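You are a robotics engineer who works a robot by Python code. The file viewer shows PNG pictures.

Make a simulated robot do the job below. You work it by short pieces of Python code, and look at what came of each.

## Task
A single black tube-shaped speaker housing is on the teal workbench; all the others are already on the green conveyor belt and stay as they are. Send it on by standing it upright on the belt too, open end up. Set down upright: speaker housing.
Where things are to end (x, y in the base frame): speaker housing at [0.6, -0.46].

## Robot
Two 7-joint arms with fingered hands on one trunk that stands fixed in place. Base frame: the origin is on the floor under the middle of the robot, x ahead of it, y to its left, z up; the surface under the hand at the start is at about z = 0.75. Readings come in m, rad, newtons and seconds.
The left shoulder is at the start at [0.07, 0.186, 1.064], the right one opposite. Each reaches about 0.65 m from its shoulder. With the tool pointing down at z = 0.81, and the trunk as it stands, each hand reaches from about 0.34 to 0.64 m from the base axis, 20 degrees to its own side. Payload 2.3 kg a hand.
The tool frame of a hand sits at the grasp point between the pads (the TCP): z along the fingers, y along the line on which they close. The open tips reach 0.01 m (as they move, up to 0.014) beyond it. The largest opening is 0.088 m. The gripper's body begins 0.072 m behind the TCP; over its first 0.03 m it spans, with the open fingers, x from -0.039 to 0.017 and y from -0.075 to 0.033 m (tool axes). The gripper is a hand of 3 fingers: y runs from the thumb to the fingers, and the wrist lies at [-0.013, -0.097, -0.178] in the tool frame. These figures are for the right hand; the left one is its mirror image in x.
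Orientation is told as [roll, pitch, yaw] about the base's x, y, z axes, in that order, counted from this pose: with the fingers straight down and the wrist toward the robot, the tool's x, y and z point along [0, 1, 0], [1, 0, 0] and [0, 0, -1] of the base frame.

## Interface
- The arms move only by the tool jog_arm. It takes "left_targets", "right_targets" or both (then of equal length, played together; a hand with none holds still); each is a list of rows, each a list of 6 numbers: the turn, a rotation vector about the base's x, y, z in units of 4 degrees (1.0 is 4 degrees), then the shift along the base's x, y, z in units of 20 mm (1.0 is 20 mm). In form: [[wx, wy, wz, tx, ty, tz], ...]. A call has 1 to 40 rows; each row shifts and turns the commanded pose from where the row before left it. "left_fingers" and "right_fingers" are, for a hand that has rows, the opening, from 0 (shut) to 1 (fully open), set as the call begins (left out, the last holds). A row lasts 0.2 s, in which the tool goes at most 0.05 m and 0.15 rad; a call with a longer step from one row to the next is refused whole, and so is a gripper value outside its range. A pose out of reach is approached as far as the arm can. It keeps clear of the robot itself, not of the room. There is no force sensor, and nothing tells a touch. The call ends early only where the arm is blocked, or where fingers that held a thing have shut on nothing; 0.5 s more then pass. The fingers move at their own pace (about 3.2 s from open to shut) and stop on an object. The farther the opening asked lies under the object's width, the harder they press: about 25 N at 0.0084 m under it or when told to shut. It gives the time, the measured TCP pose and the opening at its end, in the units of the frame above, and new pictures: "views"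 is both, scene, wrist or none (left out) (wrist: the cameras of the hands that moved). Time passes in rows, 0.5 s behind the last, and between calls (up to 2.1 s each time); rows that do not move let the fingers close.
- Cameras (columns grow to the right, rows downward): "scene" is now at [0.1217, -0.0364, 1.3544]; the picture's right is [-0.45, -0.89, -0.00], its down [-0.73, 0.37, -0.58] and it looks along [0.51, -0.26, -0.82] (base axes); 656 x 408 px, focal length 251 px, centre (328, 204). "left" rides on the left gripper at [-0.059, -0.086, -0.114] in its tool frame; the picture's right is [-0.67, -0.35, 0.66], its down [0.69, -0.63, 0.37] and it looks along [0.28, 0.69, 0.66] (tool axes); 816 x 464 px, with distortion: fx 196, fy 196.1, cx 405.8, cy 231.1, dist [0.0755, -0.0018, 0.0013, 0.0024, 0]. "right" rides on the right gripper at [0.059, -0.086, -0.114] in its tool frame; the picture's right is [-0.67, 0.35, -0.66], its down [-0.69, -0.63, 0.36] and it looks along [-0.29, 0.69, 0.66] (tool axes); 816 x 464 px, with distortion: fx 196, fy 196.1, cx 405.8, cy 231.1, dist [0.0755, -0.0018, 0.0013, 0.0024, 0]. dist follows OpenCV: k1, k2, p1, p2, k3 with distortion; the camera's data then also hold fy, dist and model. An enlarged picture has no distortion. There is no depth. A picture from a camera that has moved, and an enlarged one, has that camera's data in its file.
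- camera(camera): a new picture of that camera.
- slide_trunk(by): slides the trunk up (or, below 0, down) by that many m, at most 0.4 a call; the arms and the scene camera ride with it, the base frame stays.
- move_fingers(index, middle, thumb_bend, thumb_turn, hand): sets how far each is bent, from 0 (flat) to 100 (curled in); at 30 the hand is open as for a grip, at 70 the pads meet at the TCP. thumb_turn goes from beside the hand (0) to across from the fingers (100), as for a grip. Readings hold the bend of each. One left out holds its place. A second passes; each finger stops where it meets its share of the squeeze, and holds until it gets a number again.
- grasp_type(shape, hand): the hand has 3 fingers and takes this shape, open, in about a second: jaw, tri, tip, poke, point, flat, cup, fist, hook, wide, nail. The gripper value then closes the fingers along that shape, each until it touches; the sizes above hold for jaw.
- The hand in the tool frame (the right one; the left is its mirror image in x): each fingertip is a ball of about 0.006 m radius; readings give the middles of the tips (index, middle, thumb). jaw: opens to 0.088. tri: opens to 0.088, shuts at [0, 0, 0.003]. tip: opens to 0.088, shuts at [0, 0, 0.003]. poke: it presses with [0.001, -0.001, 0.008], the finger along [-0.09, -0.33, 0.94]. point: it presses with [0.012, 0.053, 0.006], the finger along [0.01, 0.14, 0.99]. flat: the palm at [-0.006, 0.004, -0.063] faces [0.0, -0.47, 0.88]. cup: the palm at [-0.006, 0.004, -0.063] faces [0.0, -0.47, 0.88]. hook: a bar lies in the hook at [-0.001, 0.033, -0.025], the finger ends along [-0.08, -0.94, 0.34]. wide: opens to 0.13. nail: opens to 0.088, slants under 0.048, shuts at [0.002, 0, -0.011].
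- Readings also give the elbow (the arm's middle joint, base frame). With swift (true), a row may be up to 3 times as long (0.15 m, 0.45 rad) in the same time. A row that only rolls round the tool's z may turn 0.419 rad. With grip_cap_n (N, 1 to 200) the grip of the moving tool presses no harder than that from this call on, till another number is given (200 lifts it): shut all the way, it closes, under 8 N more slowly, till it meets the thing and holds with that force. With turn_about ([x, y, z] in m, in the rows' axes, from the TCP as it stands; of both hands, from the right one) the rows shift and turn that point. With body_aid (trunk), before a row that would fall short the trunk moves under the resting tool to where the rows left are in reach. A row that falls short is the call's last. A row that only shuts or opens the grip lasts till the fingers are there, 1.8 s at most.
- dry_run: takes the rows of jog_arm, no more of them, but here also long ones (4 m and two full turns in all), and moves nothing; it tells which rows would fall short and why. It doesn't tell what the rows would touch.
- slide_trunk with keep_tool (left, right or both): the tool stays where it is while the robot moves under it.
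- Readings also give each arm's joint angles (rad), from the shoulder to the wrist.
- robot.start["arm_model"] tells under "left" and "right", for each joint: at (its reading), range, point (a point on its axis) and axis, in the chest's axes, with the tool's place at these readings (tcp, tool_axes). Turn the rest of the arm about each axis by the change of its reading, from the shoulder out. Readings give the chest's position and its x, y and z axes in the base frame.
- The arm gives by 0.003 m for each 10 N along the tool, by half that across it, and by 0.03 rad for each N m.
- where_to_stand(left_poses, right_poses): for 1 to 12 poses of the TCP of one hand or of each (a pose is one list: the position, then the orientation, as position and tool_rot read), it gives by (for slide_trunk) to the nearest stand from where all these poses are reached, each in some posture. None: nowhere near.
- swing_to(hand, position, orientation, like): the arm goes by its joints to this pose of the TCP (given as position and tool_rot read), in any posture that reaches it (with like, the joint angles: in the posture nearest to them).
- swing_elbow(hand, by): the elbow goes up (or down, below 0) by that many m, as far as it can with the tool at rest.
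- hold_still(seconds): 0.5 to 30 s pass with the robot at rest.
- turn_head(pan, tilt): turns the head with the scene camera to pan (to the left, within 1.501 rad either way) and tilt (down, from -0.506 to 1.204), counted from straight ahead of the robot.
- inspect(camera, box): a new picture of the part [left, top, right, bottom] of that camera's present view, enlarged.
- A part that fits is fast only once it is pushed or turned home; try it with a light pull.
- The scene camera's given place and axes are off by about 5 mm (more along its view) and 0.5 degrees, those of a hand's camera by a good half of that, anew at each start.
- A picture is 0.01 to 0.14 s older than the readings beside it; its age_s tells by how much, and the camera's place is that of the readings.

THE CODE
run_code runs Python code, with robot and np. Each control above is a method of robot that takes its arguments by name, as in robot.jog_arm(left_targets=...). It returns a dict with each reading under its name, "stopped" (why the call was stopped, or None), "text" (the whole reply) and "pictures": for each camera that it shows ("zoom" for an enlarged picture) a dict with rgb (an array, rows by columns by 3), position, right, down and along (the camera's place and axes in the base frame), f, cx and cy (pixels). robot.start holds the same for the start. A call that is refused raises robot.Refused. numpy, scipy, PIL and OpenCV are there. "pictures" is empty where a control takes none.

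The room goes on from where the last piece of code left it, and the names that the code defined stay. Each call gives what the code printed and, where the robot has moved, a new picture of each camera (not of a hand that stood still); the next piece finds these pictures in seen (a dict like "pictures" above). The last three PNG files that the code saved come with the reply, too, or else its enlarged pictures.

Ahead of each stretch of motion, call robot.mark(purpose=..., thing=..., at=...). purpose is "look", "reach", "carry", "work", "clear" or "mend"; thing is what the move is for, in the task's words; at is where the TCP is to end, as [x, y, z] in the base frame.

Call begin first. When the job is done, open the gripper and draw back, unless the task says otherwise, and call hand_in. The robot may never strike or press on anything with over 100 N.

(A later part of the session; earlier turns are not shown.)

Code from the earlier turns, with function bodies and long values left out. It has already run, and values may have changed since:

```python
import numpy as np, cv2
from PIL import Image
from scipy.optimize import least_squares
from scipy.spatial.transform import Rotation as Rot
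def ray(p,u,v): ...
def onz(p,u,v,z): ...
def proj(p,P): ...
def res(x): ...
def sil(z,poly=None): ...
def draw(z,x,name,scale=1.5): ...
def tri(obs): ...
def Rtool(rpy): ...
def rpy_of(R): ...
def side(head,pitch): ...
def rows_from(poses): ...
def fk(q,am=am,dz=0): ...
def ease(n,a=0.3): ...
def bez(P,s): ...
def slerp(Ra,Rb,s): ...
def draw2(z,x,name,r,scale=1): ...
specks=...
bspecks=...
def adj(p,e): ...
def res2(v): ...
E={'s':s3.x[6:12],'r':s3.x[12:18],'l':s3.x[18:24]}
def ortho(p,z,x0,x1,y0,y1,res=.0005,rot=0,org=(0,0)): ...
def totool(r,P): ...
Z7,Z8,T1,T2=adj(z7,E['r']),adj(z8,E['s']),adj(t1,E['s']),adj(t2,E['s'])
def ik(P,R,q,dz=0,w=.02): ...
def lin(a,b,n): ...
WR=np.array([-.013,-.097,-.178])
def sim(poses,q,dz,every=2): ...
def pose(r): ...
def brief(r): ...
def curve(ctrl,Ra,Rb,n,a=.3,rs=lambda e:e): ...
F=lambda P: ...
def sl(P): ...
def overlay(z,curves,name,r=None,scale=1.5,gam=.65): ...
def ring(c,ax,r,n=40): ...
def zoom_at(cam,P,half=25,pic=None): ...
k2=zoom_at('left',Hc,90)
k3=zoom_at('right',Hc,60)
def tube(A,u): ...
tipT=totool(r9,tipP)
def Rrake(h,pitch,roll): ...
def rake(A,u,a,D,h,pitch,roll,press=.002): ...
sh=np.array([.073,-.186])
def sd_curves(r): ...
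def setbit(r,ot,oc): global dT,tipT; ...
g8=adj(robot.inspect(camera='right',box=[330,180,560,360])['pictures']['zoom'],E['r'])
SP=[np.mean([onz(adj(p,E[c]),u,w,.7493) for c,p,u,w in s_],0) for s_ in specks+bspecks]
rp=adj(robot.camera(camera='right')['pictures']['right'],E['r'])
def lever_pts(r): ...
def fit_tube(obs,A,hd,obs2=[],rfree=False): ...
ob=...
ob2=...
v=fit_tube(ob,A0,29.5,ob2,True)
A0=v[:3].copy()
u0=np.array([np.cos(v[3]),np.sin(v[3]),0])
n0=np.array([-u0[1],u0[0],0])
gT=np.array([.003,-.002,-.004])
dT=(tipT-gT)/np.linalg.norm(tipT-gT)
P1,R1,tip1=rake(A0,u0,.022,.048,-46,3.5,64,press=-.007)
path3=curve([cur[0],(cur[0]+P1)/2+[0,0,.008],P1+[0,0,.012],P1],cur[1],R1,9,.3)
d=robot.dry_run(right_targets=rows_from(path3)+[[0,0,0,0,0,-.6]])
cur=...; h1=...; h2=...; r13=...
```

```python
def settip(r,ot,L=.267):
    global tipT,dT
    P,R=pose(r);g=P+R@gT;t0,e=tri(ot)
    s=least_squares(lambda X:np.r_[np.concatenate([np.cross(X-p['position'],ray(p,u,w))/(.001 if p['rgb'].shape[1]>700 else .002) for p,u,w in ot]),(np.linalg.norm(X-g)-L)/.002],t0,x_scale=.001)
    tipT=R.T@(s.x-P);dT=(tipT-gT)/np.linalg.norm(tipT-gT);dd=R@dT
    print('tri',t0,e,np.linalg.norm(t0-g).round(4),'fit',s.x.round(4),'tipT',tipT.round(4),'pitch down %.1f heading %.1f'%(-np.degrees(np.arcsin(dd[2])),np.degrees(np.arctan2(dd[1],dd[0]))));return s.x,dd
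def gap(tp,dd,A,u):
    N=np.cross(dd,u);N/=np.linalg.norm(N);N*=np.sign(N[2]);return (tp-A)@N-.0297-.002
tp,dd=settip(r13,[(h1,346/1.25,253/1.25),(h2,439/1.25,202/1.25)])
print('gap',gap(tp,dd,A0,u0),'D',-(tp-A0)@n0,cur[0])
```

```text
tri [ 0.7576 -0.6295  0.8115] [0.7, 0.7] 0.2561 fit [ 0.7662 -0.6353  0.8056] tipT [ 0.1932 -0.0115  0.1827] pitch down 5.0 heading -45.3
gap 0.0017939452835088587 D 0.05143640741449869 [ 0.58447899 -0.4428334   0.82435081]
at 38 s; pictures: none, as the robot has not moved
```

```python
def shift_rows(L): return [[0,0,0,*F(np.array(v)/.02)] for v in L]
up=np.array([0,0,1.])
steps=[-up*.003,-up*.003+n0*.001]+[n0*a+up*a*.02 for a in(.012,.028,.038,.034,.018,.005)]
d=robot.dry_run(right_targets=shift_rows(steps));print(d['text'])
end=cur[0]+np.sum(steps,0)
if d['text'].startswith('every row'):
    robot.mark(purpose='mend',thing='speaker housing, raked back with the screwdriver',at=F(end))
    r14=robot.jog_arm(right_targets=shift_rows(steps));brief(r14);cur=(end,cur[1])
```

```text
every row is in reach
right fingertips at the last pose, as now bent (base frame): [[0.512, -0.334, 0.802], [0.512, -0.32, 0.802], [0.527, -0.319, 0.839]]
t 43.5 stopped None 
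 pos [0.5153, -0.3232, 0.8212] rot [0.509, 1.1, -2.617] open 0.0266 [56.0, 59.0, 58.0, 100.0] 
 tips [[0.005, 0.0213, 0.0042], [-0.0095, 0.0188, 0.0032], [0.0002, -0.0212, 0.0032]] 
 q [1.751, 1.084, 1.304, 1.676, 1.173, 1.127, 0.588] elbow [0.1971, -0.3806, 1.0003] chest [0.0058, -0.0023, 0.985]
at 44 s; pictures: scene, right
```

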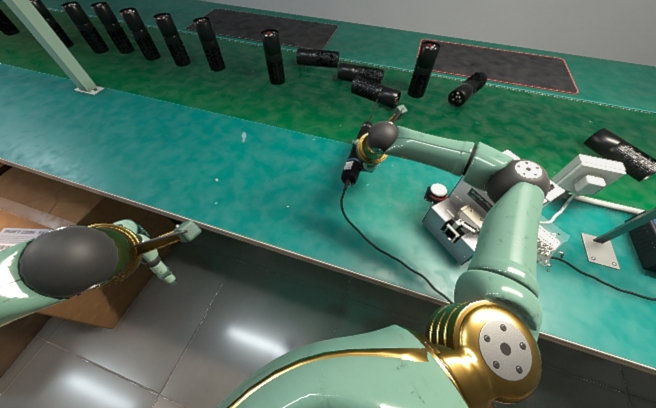

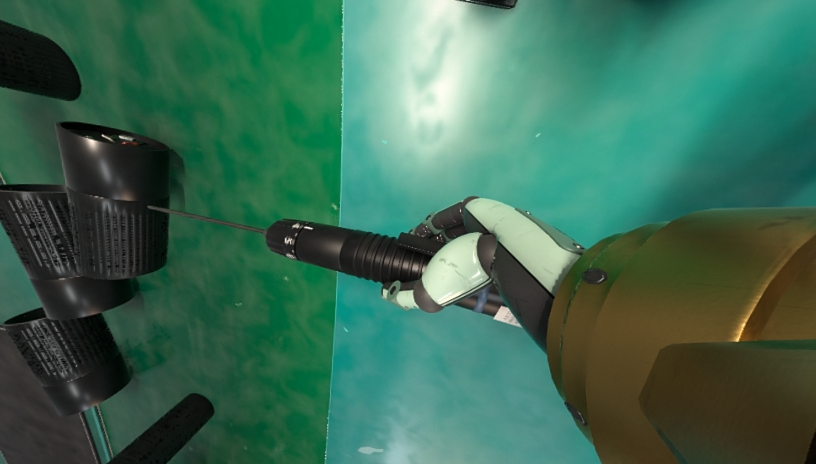

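```python
P,R=pose(r14);Pm=P+R@(tipT+dT*.0)
h1=zoom_at('right',Pm,130);h2=zoom_at('scene',Pm,50)
for n,h in zip('ab',(h1,h2)): overlay(h,sd_curves(r14)+tube(A0,u0),n+'.png',None,1.25)
```

```text
at 46 s; pictures: a.png, b.png
```

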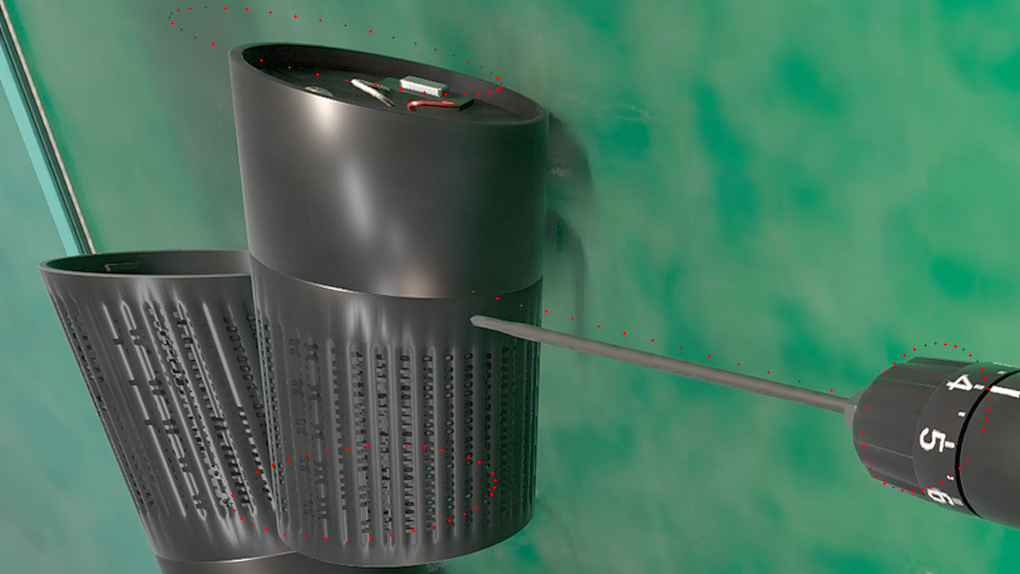

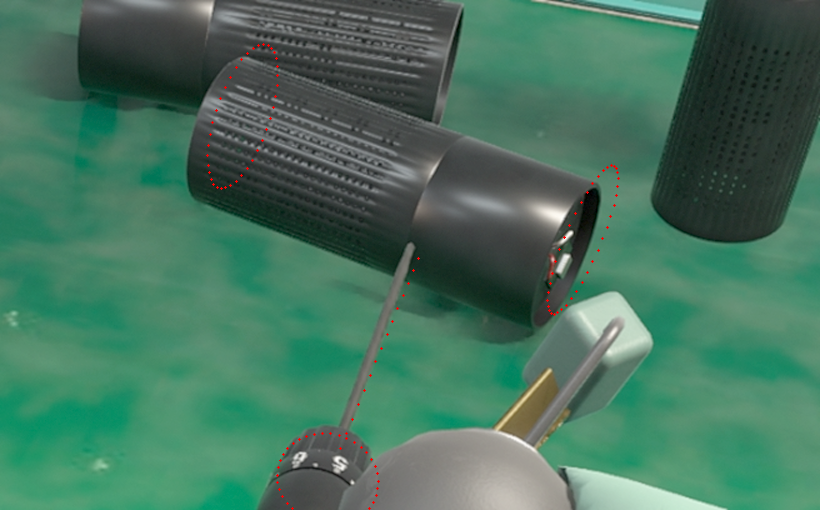

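```python
ob=[(h1,1.25,[(229,55),(255,43),(340,46),(440,64),(520,93),(549,115),(500,124),(420,119),(320,97),(255,72)]),(h2,1.25,[(598,187),(595,225),(572,285),(542,325),(533,315),(540,275),(568,212),(590,185)])]
ob2=[(h2,1.25,[(191,196),(190,160),(208,100),(238,59)]),(h1,1.25,[(530,525),(490,552),(400,567),(310,556)])]
v=fit_tube(ob,A0+n0*.018,29,ob2);print('rolled',(v[:3]-A0)@n0)
A1=v[:3].copy();u1=np.array([np.cos(v[3]),np.sin(v[3]),0]);n1=np.array([-u1[1],u1[0],0])
tp,dd=settip(r14,[(h1,471/1.25,320/1.25),(h2,411/1.25,243/1.25)])
for pi,ro in[(8,70),(11,76),(12,85),(15,90),(20,100)]:
    best=None
    for h in range(-65,-25,2):
        for D in np.arange(.09,0,-.002):
            P,R,tip=rake(A1,u1,.02,D,h,pi,ro,.008);W=P+R@WR
            if np.linalg.norm(W-[.073,-.186,.984])<.447:
                if best is None or D>best[0]: best=(D,h,P,R,tip,W)
                break
    D,h,P,R,tip,W=best
    print(pi,ro,'D %.3f'%D,'h',h,'wrist',W.round(3),'tip',tip.round(3),'standing %.3f'%(np.hypot(tip[0]-.7406,tip[1]+.7096)-.03),robot.dry_run(right_targets=rows_from([cur,(P+up*.02,R),(P,R)]))['text'][:110])
```

```text
[ 0.7001 -0.5897  0.7779] hd 29.1 r 0.0297 rms 1.42
rolled 0.020492750387458063
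tri [ 0.6925 -0.503   0.813 ] [2.3, 2.3] 0.253 fit [ 0.7044 -0.5096  0.8043] tipT [ 0.1893 -0.0168  0.1862] pitch down 4.5 heading -43.8
8 70 D 0.066 h -49 wrist [ 0.466 -0.396  0.98 ] tip [ 0.763 -0.634  0.792] standing 0.049 right hand would fall short: row 1, 2 (row 1: the arm is stretched; short by 0.004 m and 0.0 rad; no clear pos
11 76 D 0.062 h -49 wrist [ 0.46  -0.41   0.988] tip [ 0.761 -0.632  0.789] standing 0.051 right hand would fall short: row 1, 2 (row 1: the arm is stretched; short by 0.006 m and 0.0 rad; no clear pos
12 85 D 0.066 h -55 wrist [ 0.466 -0.398  0.979] tip [ 0.758 -0.639  0.787] standing 0.043 right hand would fall short: row 1, 2 (row 1: the arm is stretched; short by 0.005 m and 0.017 rad; no clear p
15 90 D 0.062 h -53 wrist [ 0.456 -0.417  0.986] tip [ 0.758 -0.635  0.784] standing 0.046 right hand would fall short: row 1, 2 (row 1: the arm is stretched; short by 0.005 m and 0.017 rad; no clear p
20 100 D 0.054 h -59 wrist [ 0.463 -0.403  0.993] tip [ 0.749 -0.633  0.781] standing 0.047 right hand would fall short: row 1, 2 (row 1: the arm is stretched; short by 0.006 m and 0.035 rad; no clear p
at 48 s; pictures: scene
```

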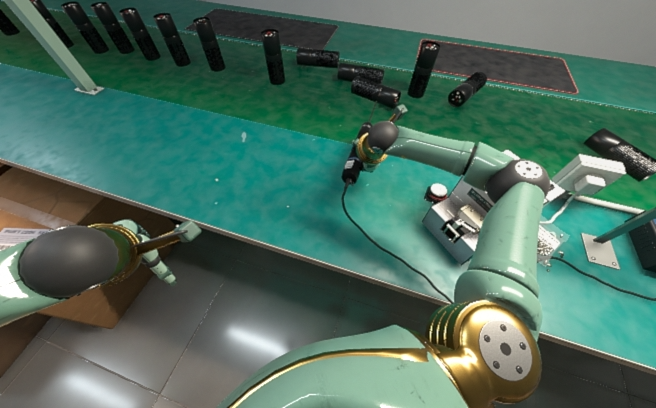

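```python
def stroke(A,u,a,D,h,pi,ro,press,length,rise,nin=10,nout=9,clear=.03):
    n=np.array([-u[1],u[0],0]);P,R,tip=rake(A,u,a,D,h,pi,ro,press);t0=cur[0]+cur[1]@tipT
    zt=A[2]+.03+clear
    ctrl=[t0,[t0[0],t0[1],zt],[*(.5*(t0+tip))[:2],zt+.005],[tip[0],tip[1],zt],[tip[0],tip[1],zt-.01],tip]
    ps=[(t-Rr@tipT,Rr) for t,Rr in curve(ctrl,cur[1],R,nin,.35,rs=lambda e:min(1,e/.8))]
    ps+=[(P+(n*length+up*rise)*e,R) for e in ease(nout,.25)[1:]]
    return ps
ps=stroke(A1,u1,.02,.054,-52,12,80,.009,.14,.01)
for P,R in ps: t=P+R@tipT;print(t.round(3),'D %.3f gap %.3f'%(-(t-A1)@n1,gap(t,R@dT,A1,u1)))
d=robot.dry_run(right_targets=rows_from(ps));print(d['text'])
if d['text'].startswith('every row'):
    robot.mark(purpose='mend',thing='speaker housing, raked back with the screwdriver',at=F(ps[-1][0]))
    r15=robot.jog_arm(right_targets=rows_from(ps));brief(r15);cur=ps[-1]
    P,R=pose(r15);Pm=P+R@tipT
    h1=zoom_at('right',Pm,150);h2=zoom_at('scene',Pm,60)
    for n,h in zip('ab',(h1,h2)): overlay(h,sd_curves(r15)+tube(A1,u1),n+'.png',None,1.25)
```

```text
[ 0.707 -0.511  0.804] D -0.065 gap -0.011
[ 0.707 -0.511  0.808] D -0.065 gap -0.007
[ 0.709 -0.516  0.818] D -0.060 gap 0.002
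[ 0.715 -0.53   0.828] D -0.045 gap 0.013
[ 0.724 -0.553  0.834] D -0.020 gap 0.021
[ 0.734 -0.577  0.836] D 0.005 gap 0.026
[ 0.743 -0.601  0.833] D 0.031 gap 0.028
[ 0.751 -0.622  0.821] D 0.053 gap 0.021
[ 0.753 -0.627  0.803] D 0.058 gap 0.005
[ 0.754 -0.627  0.792] D 0.059 gap -0.005
[ 0.754 -0.627  0.788] D 0.059 gap -0.009
[ 0.751 -0.623  0.789] D 0.054 gap -0.010
[ 0.745 -0.611  0.79 ] D 0.040 gap -0.012
[ 0.735 -0.593  0.791] D 0.020 gap -0.014
[ 0.725 -0.575  0.793] D -0.001 gap -0.017
[ 0.714 -0.557  0.794] D -0.022 gap -0.020
[ 0.704 -0.539  0.796] D -0.042 gap -0.023
[ 0.694 -0.521  0.797] D -0.063 gap -0.026
[ 0.688 -0.509  0.798] D -0.077 gap -0.028
[ 0.685 -0.505  0.798] D -0.081 gap -0.029
every row is in reach
right fingertips at the last pose, as now bent (base frame): [[0.524, -0.3, 0.83], [0.526, -0.286, 0.834], [0.536, -0.301, 0.871]]
t 52.9 stopped None 
 pos [0.5283, -0.297, 0.8507] rot [-0.184, 1.252, 2.843] open 0.0268 [55.0, 58.0, 57.0, 100.0] 
 tips [[0.0047, 0.0224, 0.0047], [-0.0087, 0.0174, 0.0039], [0.0, -0.0203, 0.002]] 
 q [1.749, 1.07, 1.401, 1.691, 1.237, 1.075, 0.867] elbow [0.2022, -0.3762, 1.0005] chest [0.0057, -0.0021, 0.985]
at 53 s; pictures: scene, right, a.png, b.png
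```

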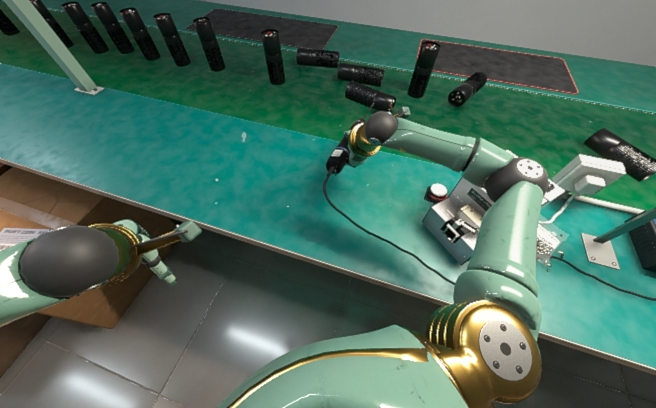

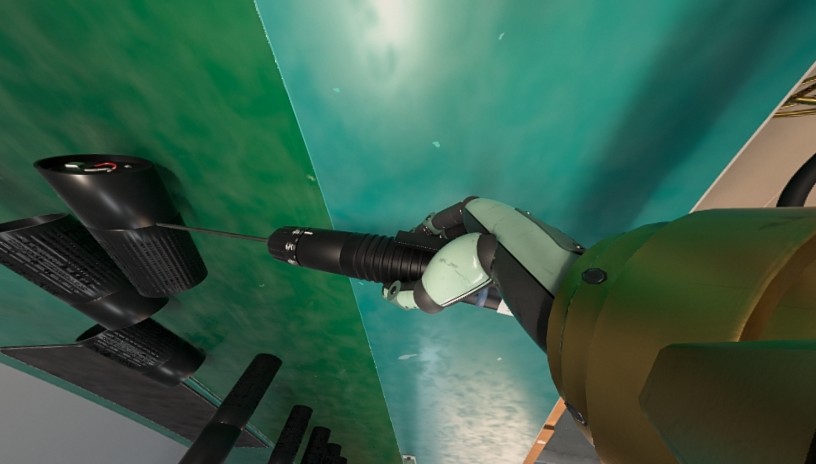

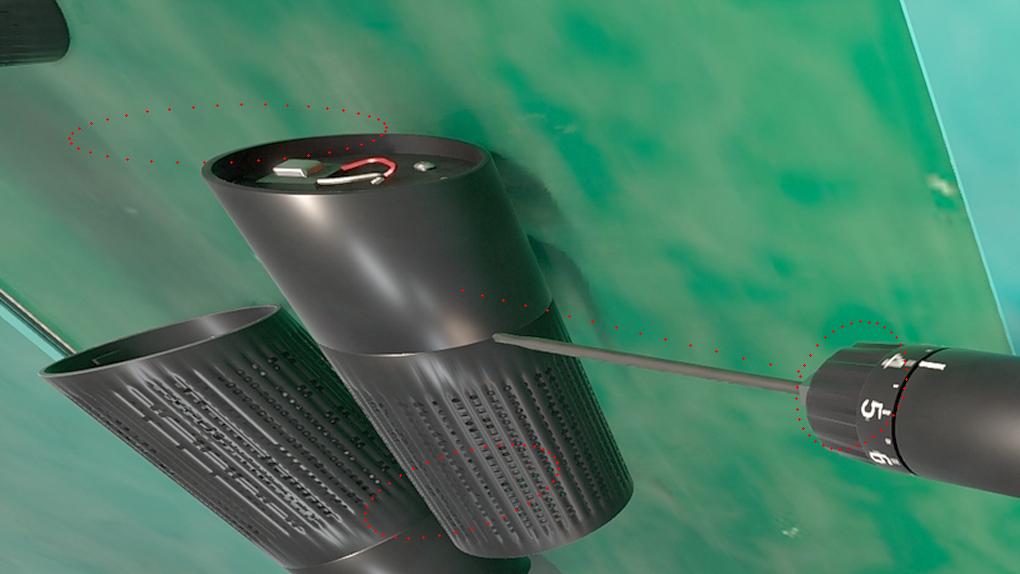

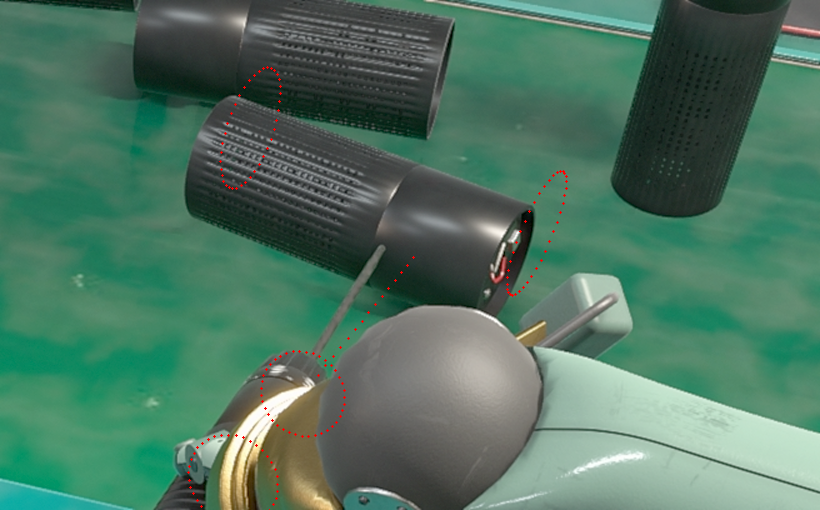

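```python
tp,dd=settip(r15,[(h1,492/1.25,337/1.25),(h2,383/1.25,247/1.25)])
ob=[(h1,1.25,[(202,172),(240,150),(330,136),(420,136),(470,144),(491,158),(460,178),(380,192),(300,196),(230,190)]),(h2,1.25,[(533,208),(530,240),(510,288),(482,300),(492,258),(520,210)])]
ob2=[(h2,1.25,[(189,215),(187,180),(203,130),(230,97)]),(h1,1.25,[(632,497),(600,530),(520,557),(460,548)])]
v=fit_tube(ob,A1+n1*.04,29,ob2);print('rolled',(v[:3]-A1)@n1)
A2=v[:3].copy();u2=np.array([np.cos(v[3]),np.sin(v[3]),0]);n2=np.array([-u2[1],u2[0],0])
P,R=pose(r15);Pm=P+R@tipT
h1=zoom_at('right',Pm,150);h2=zoom_at('scene',P,45)
overlay(h1,sd_curves(r15)+tube(A2,u2),'a.png',None,1.25);overlay(h2,[],'b.png',r15,1.5)
g8=adj(robot.inspect(camera='right',box=[330,180,560,360])['pictures']['zoom'],E['r']);overlay(g8,[lever_pts(r15)],'c.png',r15,1.25,.5)
```

```text
tri [ 0.6878 -0.4873  0.8073] [0.6, 0.6] 0.2528 fit [ 0.6993 -0.4938  0.7993] tipT [ 0.1769 -0.0205  0.1973] pitch down 11.8 heading -48.0
[ 0.6819 -0.5563  0.779 ] hd 29.0 r 0.0297 rms 1.47
rolled 0.03806840219451787
at 54 s; pictures: a.png, b.png, c.png
```

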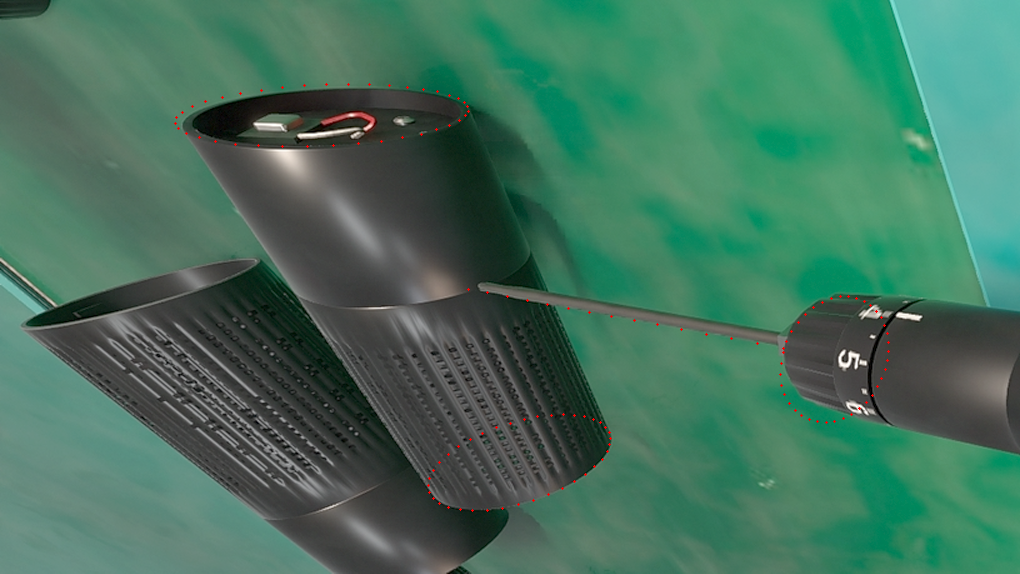

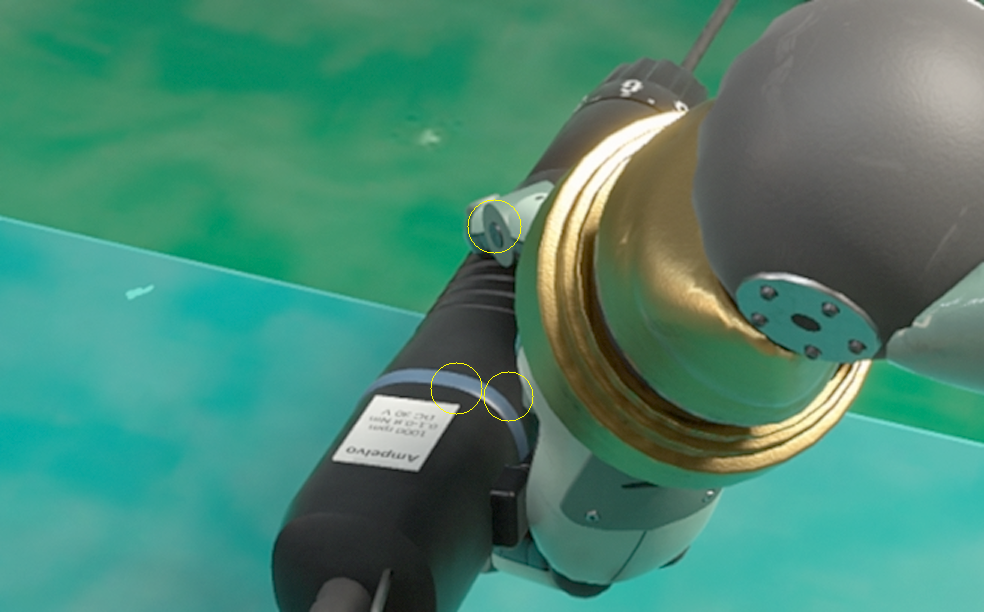

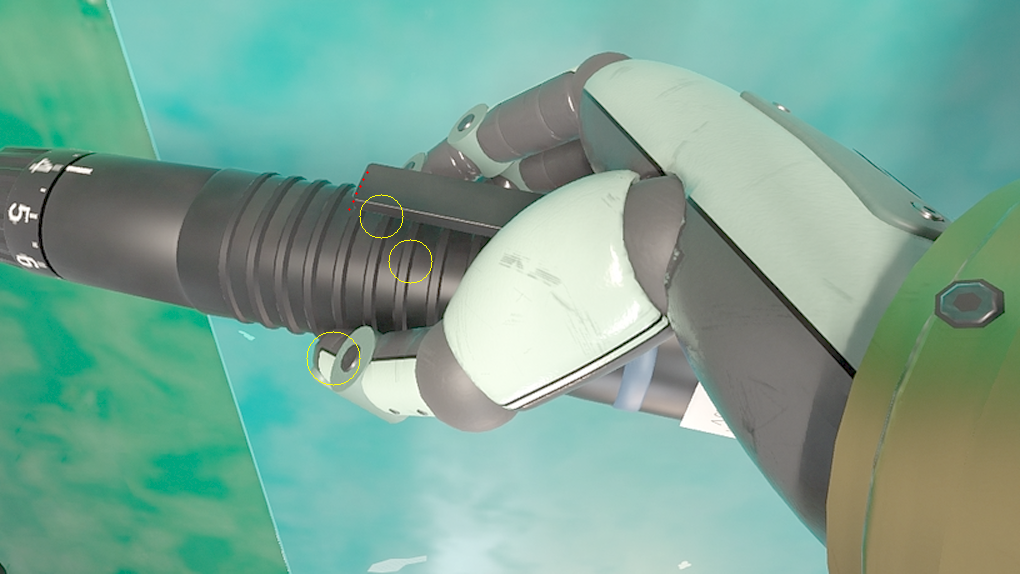

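```python
def bestD(A,u,a,pi,ro,hs,lim=.438,Dmax=.112):
    best=None
    for h in hs:
        for D in np.arange(Dmax,0,-.002):
            P,R,tip=rake(A,u,a,D,h,pi,ro,.008);W=P+R@WR
            if np.linalg.norm(W-[.073,-.186,.984])<lim and D/abs((R@dT)@np.array([-u[1],u[0],0]))<.118:
                if best is None or D>best[0]+1e-6: best=(D,h,tip.round(3),W.round(3))
                break
    return best
b=bestD(A2,u2,.022,12,80,range(-30,-52,-2));print(b)
ps=stroke(A2,u2,.022,b[0],b[1],12,80,.008,2*b[0]+.035,.018,nin=11,nout=11)
for P,R in ps[::2]: t=P+R@tipT;print(t.round(3),'D %.3f gap %.3f'%(-(t-A2)@n2,gap(t,R@dT,A2,u2)),(P+R@WR).round(2))
d=robot.dry_run(right_targets=rows_from(ps));print(d['text'])
if d['text'].startswith('every row'):
    robot.mark(purpose='mend',thing='speaker housing, raked back with the screwdriver',at=F(ps[-1][0]))
    r16=robot.jog_arm(right_targets=rows_from(ps));brief(r16);cur=ps[-1]
    P,R=pose(r16);Pm=P+R@tipT
    h1=zoom_at('right',Pm,150);h2=zoom_at('scene',Pm,60)
    for n,h in zip('ab',(h1,h2)): overlay(h,sd_curves(r16)+tube(A2+n2*.077,u2),n+'.png',None,1.25)
```

```text
(np.float64(0.08599999999999998), -46, array([ 0.765, -0.614,  0.783]), array([ 0.451, -0.406,  0.985]))
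[ 0.699 -0.494  0.799] D -0.046 gap -0.021 [ 0.39 -0.27  1.  ]
[ 0.7   -0.497  0.812] D -0.043 gap -0.008 [ 0.39 -0.28  1.01]
[ 0.717 -0.528  0.832] D -0.007 gap 0.019 [ 0.41 -0.31  1.03]
[ 0.743 -0.574  0.836] D 0.045 gap 0.034 [ 0.43 -0.36  1.04]
[ 0.764 -0.611  0.814] D 0.088 gap 0.021 [ 0.45 -0.4   1.02]
[ 0.765 -0.614  0.787] D 0.091 gap -0.005 [ 0.45 -0.41  0.99]
[ 0.763 -0.61   0.784] D 0.087 gap -0.009 [ 0.45 -0.4   0.99]
[ 0.746 -0.578  0.787] D 0.050 gap -0.013 [ 0.43 -0.37  0.99]
[ 0.721 -0.535  0.791] D 0.000 gap -0.020 [ 0.41 -0.33  0.99]
[ 0.697 -0.491  0.795] D -0.050 gap -0.026 [ 0.38 -0.28  1.  ]
[ 0.674 -0.449  0.8  ] D -0.098 gap -0.033 [ 0.36 -0.24  1.  ]
[ 0.665 -0.433  0.801] D -0.116 gap -0.035 [ 0.35 -0.23  1.  ]
every row is in reach
right fingertips at the last pose, as now bent (base frame): [[0.483, -0.247, 0.832], [0.484, -0.232, 0.837], [0.495, -0.245, 0.874]]
t 58.8 stopped None 
 pos [0.4871, -0.2439, 0.8547] rot [-0.139, 1.241, 2.925] open 0.0274 [56.0, 60.0, 57.0, 100.0] 
 tips [[0.0052, 0.0215, 0.0038], [-0.0103, 0.0184, 0.0031], [0.0007, -0.0214, 0.0026]] 
 q [1.78, 1.075, 1.407, 1.99, 1.162, 1.204, 1.107] elbow [0.1958, -0.3762, 1.0068] chest [0.0067, -0.0011, 0.9843]
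at 59 s; pictures: scene, right, a.png, b.png
```

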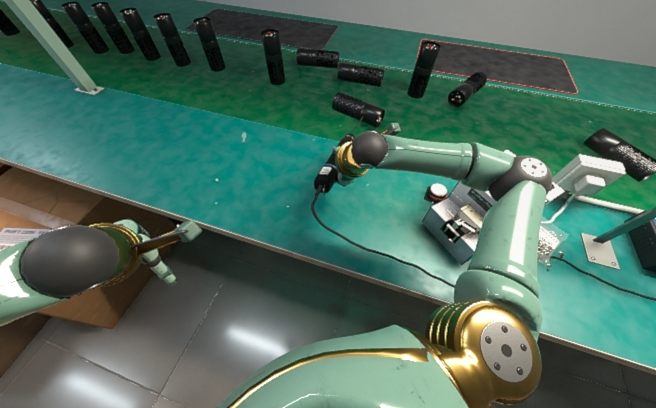

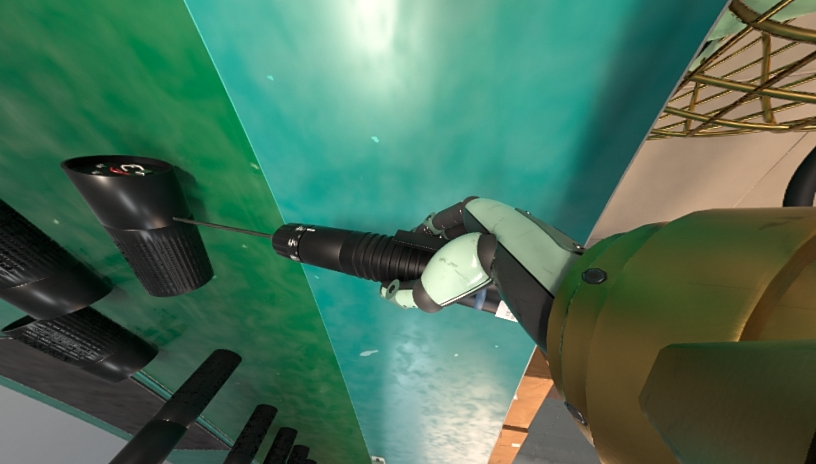

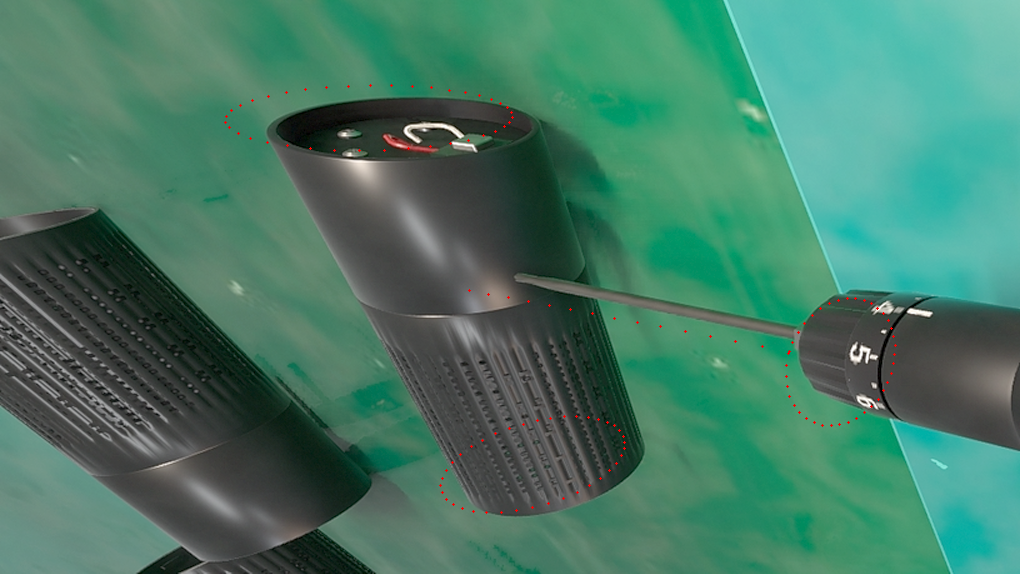

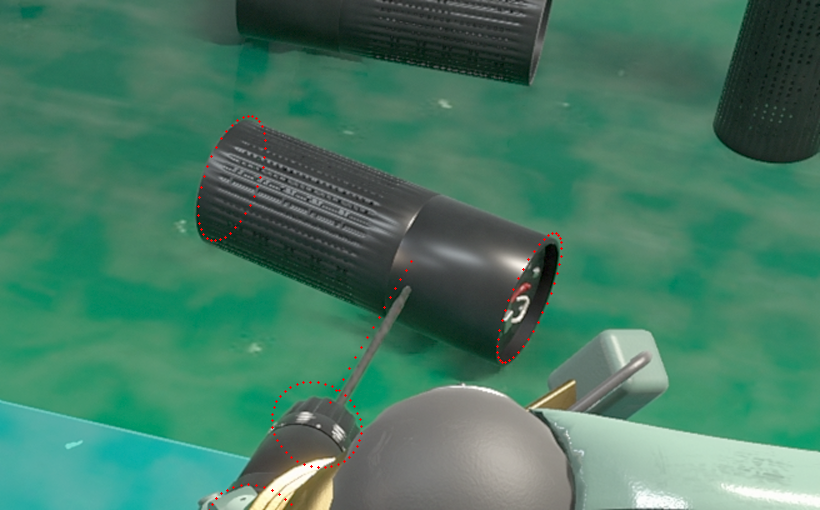

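```python
A3=A2+n2*.079;A3[2]=.7778;u3,n3=u2,n2
h1=zoom_at('right',Pm,150);h2=zoom_at('scene',Pm,60)
for n,h in zip('ab',(h1,h2)): overlay(h,sd_curves(r16)+tube(A3,u3),n+'.png',None,1.25)
g8=adj(robot.inspect(camera='right',box=[330,180,560,360])['pictures']['zoom'],E['r']);overlay(g8,[lever_pts(r16)],'c.png',r16,1.25,.5)
print(h1['position'],h1['along'],h1['right'])
```

```text
[ 0.40166249 -0.30442182  0.97057886] [ 0.43136871  0.29242658 -0.85348541] [-0.67606282  0.73118154 -0.09131273]
at 61 s; pictures: a.png, b.png, c.png
```

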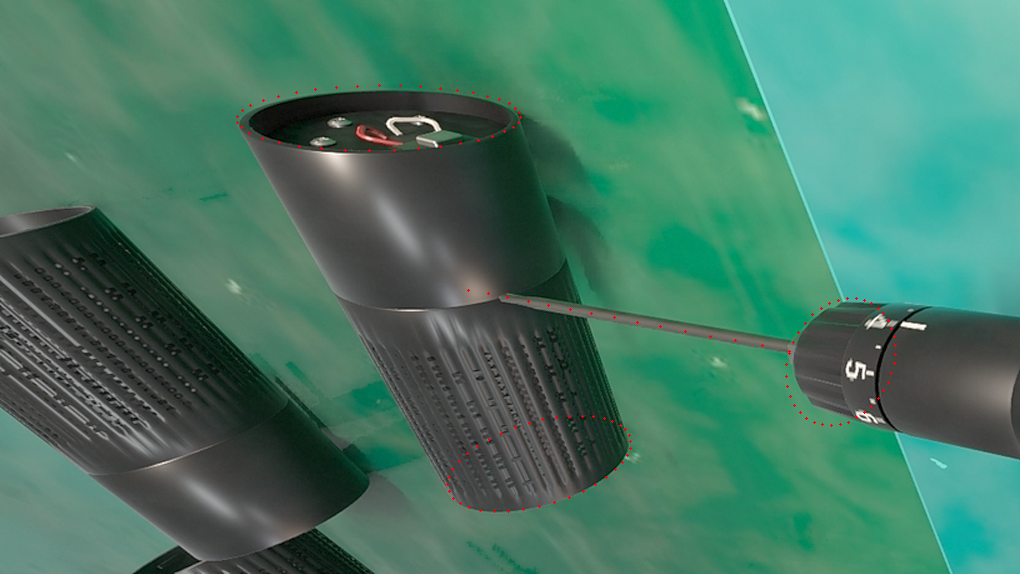

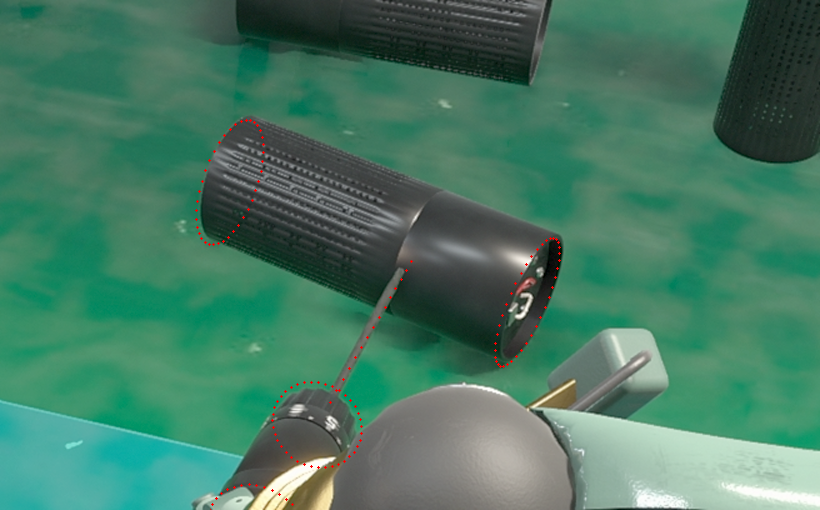

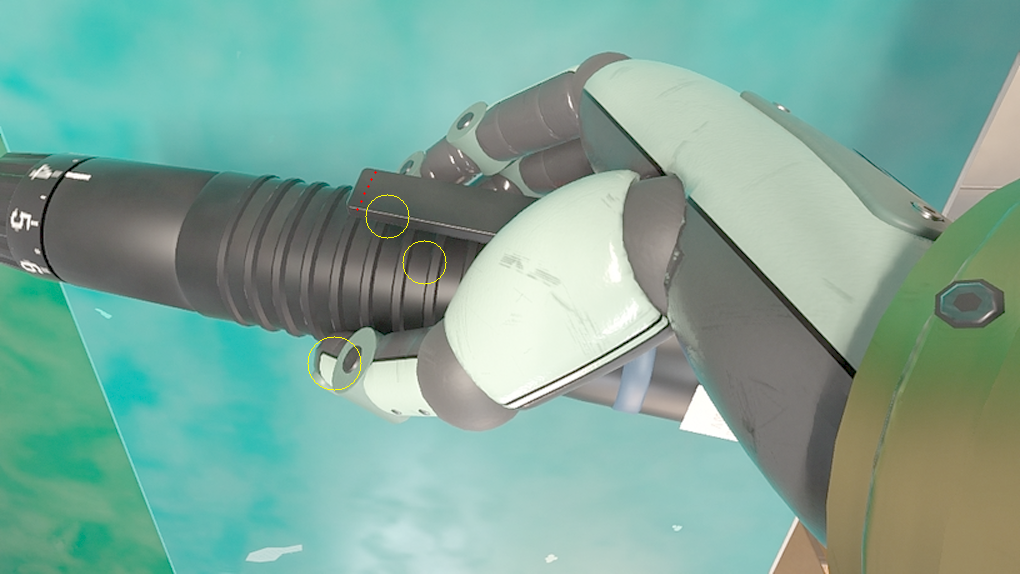

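```python
tp,dd=settip(r16,[(h1,498/1.25,297/1.25),(h2,401/1.25,268/1.25)])
A3=A2+n2*.077;A3[2]=.7778
b=bestD(A3,u3,.025,13,80,range(-34,-54,-2));print(b)
ps=stroke(A3,u3,.025,b[0],b[1],13,80,.008,2*b[0]+.04,.023,nin=12,nout=12)
for P,R in ps[::2]: t=P+R@tipT;print(t.round(3),'D %.3f gap %.3f'%(-(t-A3)@n3,gap(t,R@dT,A3,u3)),(P+R@WR).round(2))
d=robot.dry_run(right_targets=rows_from(ps));print(d['text'])
if d['text'].startswith('every row'):
    robot.mark(purpose='mend',thing='speaker housing, raked back with the screwdriver',at=F(ps[-1][0]))
    r17=robot.jog_arm(right_targets=rows_from(ps));brief(r17);cur=ps[-1]
```

```text
tri [ 0.6625 -0.4273  0.8023] [0.9, 0.9] 0.2601 fit [ 0.6682 -0.4299  0.7978] tipT [ 0.1724 -0.0164  0.2016] pitch down 13.0 heading -44.8
(np.float64(0.112), -48, array([ 0.746, -0.567,  0.774]), array([ 0.441, -0.346,  0.981]))
[ 0.668 -0.429  0.796] D -0.041 gap -0.024 [ 0.35 -0.23  1.  ]
[ 0.67  -0.432  0.809] D -0.038 gap -0.011 [ 0.35 -0.23  1.02]
[ 0.686 -0.46   0.829] D -0.005 gap 0.017 [ 0.37 -0.25  1.04]
[ 0.713 -0.508  0.835] D 0.050 gap 0.036 [ 0.4  -0.29  1.04]
[ 0.739 -0.555  0.823] D 0.104 gap 0.036 [ 0.43 -0.33  1.03]
[ 0.746 -0.567  0.788] D 0.117 gap 0.005 [ 0.44 -0.35  0.99]
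[ 0.746 -0.567  0.774] D 0.117 gap -0.008 [ 0.44 -0.35  0.98]
[ 0.737 -0.55   0.776] D 0.098 gap -0.011 [ 0.43 -0.33  0.98]
[ 0.711 -0.503  0.781] D 0.044 gap -0.019 [ 0.4  -0.28  0.99]
[ 0.682 -0.452  0.786] D -0.015 gap -0.027 [ 0.38 -0.23  0.99]
[ 0.654 -0.4    0.791] D -0.073 gap -0.036 [ 0.35 -0.18  1.  ]
[ 0.628 -0.353  0.796] D -0.127 gap -0.044 [ 0.32 -0.13  1.  ]
[ 0.618 -0.336  0.797] D -0.147 gap -0.046 [ 0.31 -0.11  1.  ]
every row is in reach
right fingertips at the last pose, as now bent (base frame): [[0.443, -0.145, 0.834], [0.445, -0.13, 0.838], [0.456, -0.142, 0.875]]
t 66.4 stopped None 
 pos [0.4463, -0.1398, 0.8565] rot [-0.13, 1.241, 2.884] open 0.0275 [55.0, 59.0, 58.0, 100.0] 
 tips [[0.0045, 0.0226, 0.0038], [-0.0103, 0.0184, 0.0031], [0.0005, -0.02, 0.0022]] 
 q [1.782, 0.723, 1.449, 2.166, 1.107, 1.471, 1.63] elbow [0.2522, -0.3211, 1.0212] chest [0.0059, -0.0001, 0.983]
at 66 s; pictures: scene, right
```

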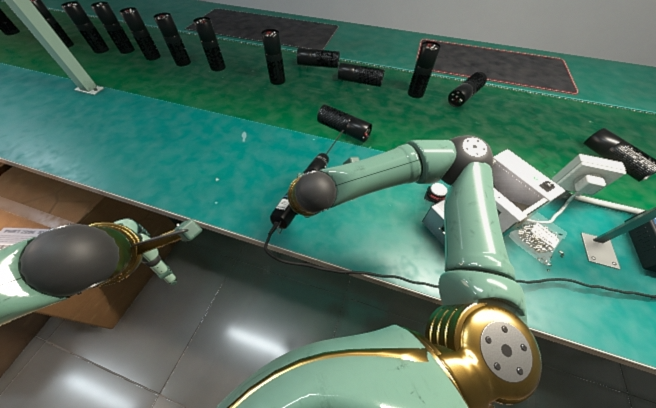

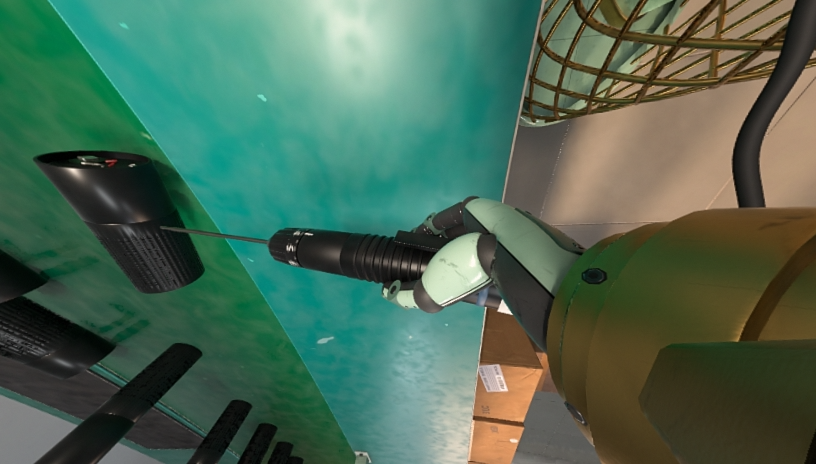

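```python
A4=A3+n3*.097;u4,n4=u3,n3
P,R=pose(r17);Pm=P+R@tipT
h1=zoom_at('right',Pm,150);h2=zoom_at('scene',Pm,60)
for n,h in zip('ab',(h1,h2)): overlay(h,sd_curves(r17)+tube(A4,u4),n+'.png',None,1.25)
s_=adj(robot.camera(camera='scene')['pictures']['scene'],E['s']);overlay(s_,[],'c.png',None,2)
```

```text
at 69 s; pictures: a.png, b.png, c.png
```

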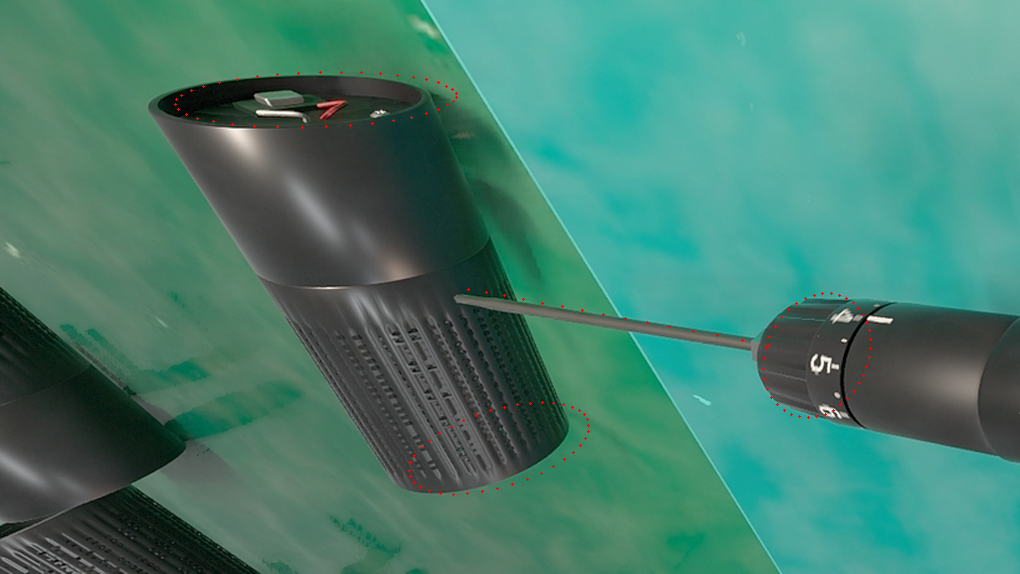

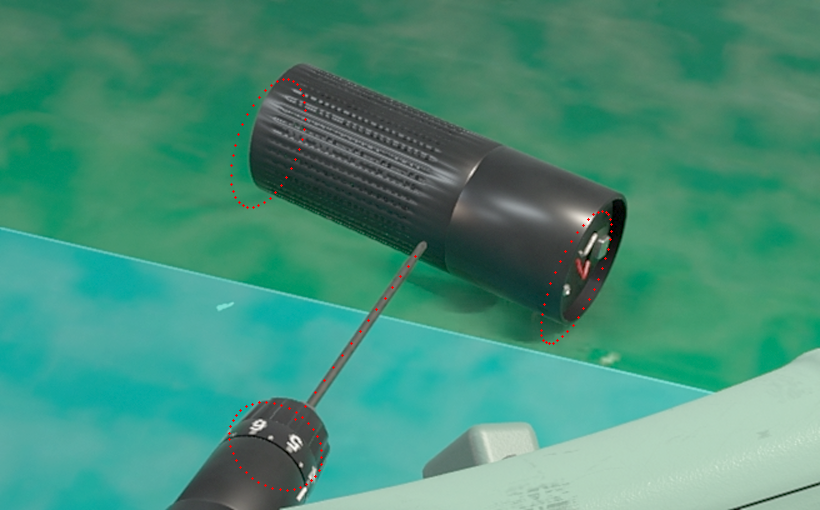

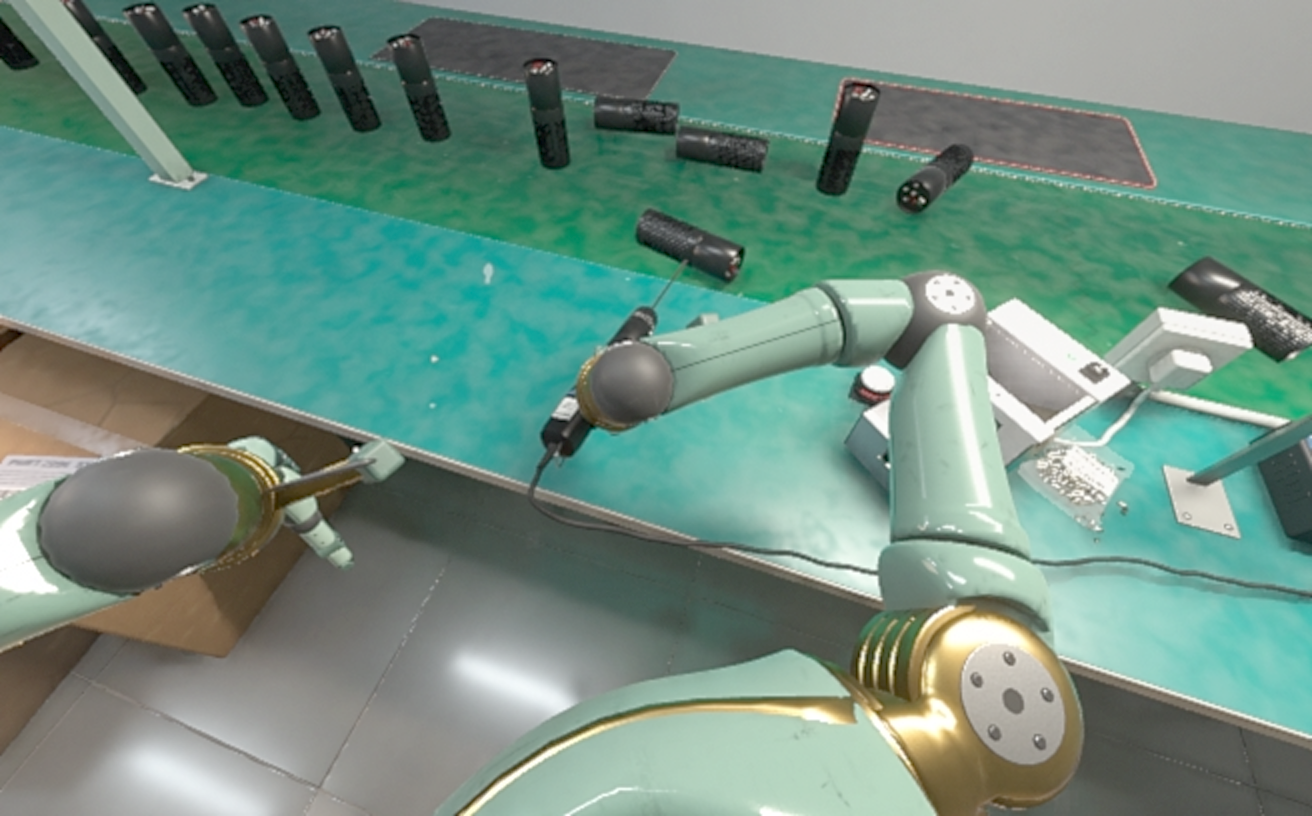

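```python
b1=adj(robot.inspect(camera='scene',box=[495,205,600,295])['pictures']['zoom'],E['s']);overlay(b1,[],'a.png',None,1.5,.9)
o=[ortho(p,.752,-.06,.22,-.72,-.46,res=.0006) for p in(T2,b1)]
Image.fromarray(np.hstack(o)).save('b.png')
Image.fromarray(ortho(s_,.752,-.3,.9,-1.0,.1,res=.0012)).save('c.png')
ob=[(h1,1.25,[(149,106),(190,86),(280,76),(370,76),(420,86),(429,96),(400,113),(330,124),(250,128),(180,122)]),(h2,1.25,[(625,200),(622,235),(598,292),(570,321),(561,308),(570,265),(595,215),(616,195)])]
ob2=[(h2,1.25,[(254,184),(251,150),(268,100),(297,65)]),(h1,1.25,[(567,430),(535,466),(455,491),(400,486)])]
v=fit_tube(ob,A3+n3*.08,29,ob2);print('rolled',(v[:3]-A3)@n3)
A4=v[:3].copy();u4=np.array([np.cos(v[3]),np.sin(v[3]),0]);n4=np.array([-u4[1],u4[0],0])
tp,dd=settip(r17,[(h1,454/1.25,298/1.25),(h2,424/1.25,242/1.25)])
```

```text
[ 0.6053 -0.4145  0.7773] hd 29.2 r 0.0297 rms 1.99
rolled 0.08413819859765496
tri [ 0.6192 -0.3368  0.8048] [2.2, 2.2] 0.2681 fit [ 0.6192 -0.3353  0.8049] tipT [ 0.1726 -0.0214  0.2013] pitch down 11.8 heading -47.6
at 72 s; pictures: a.png, b.png, c.png
```

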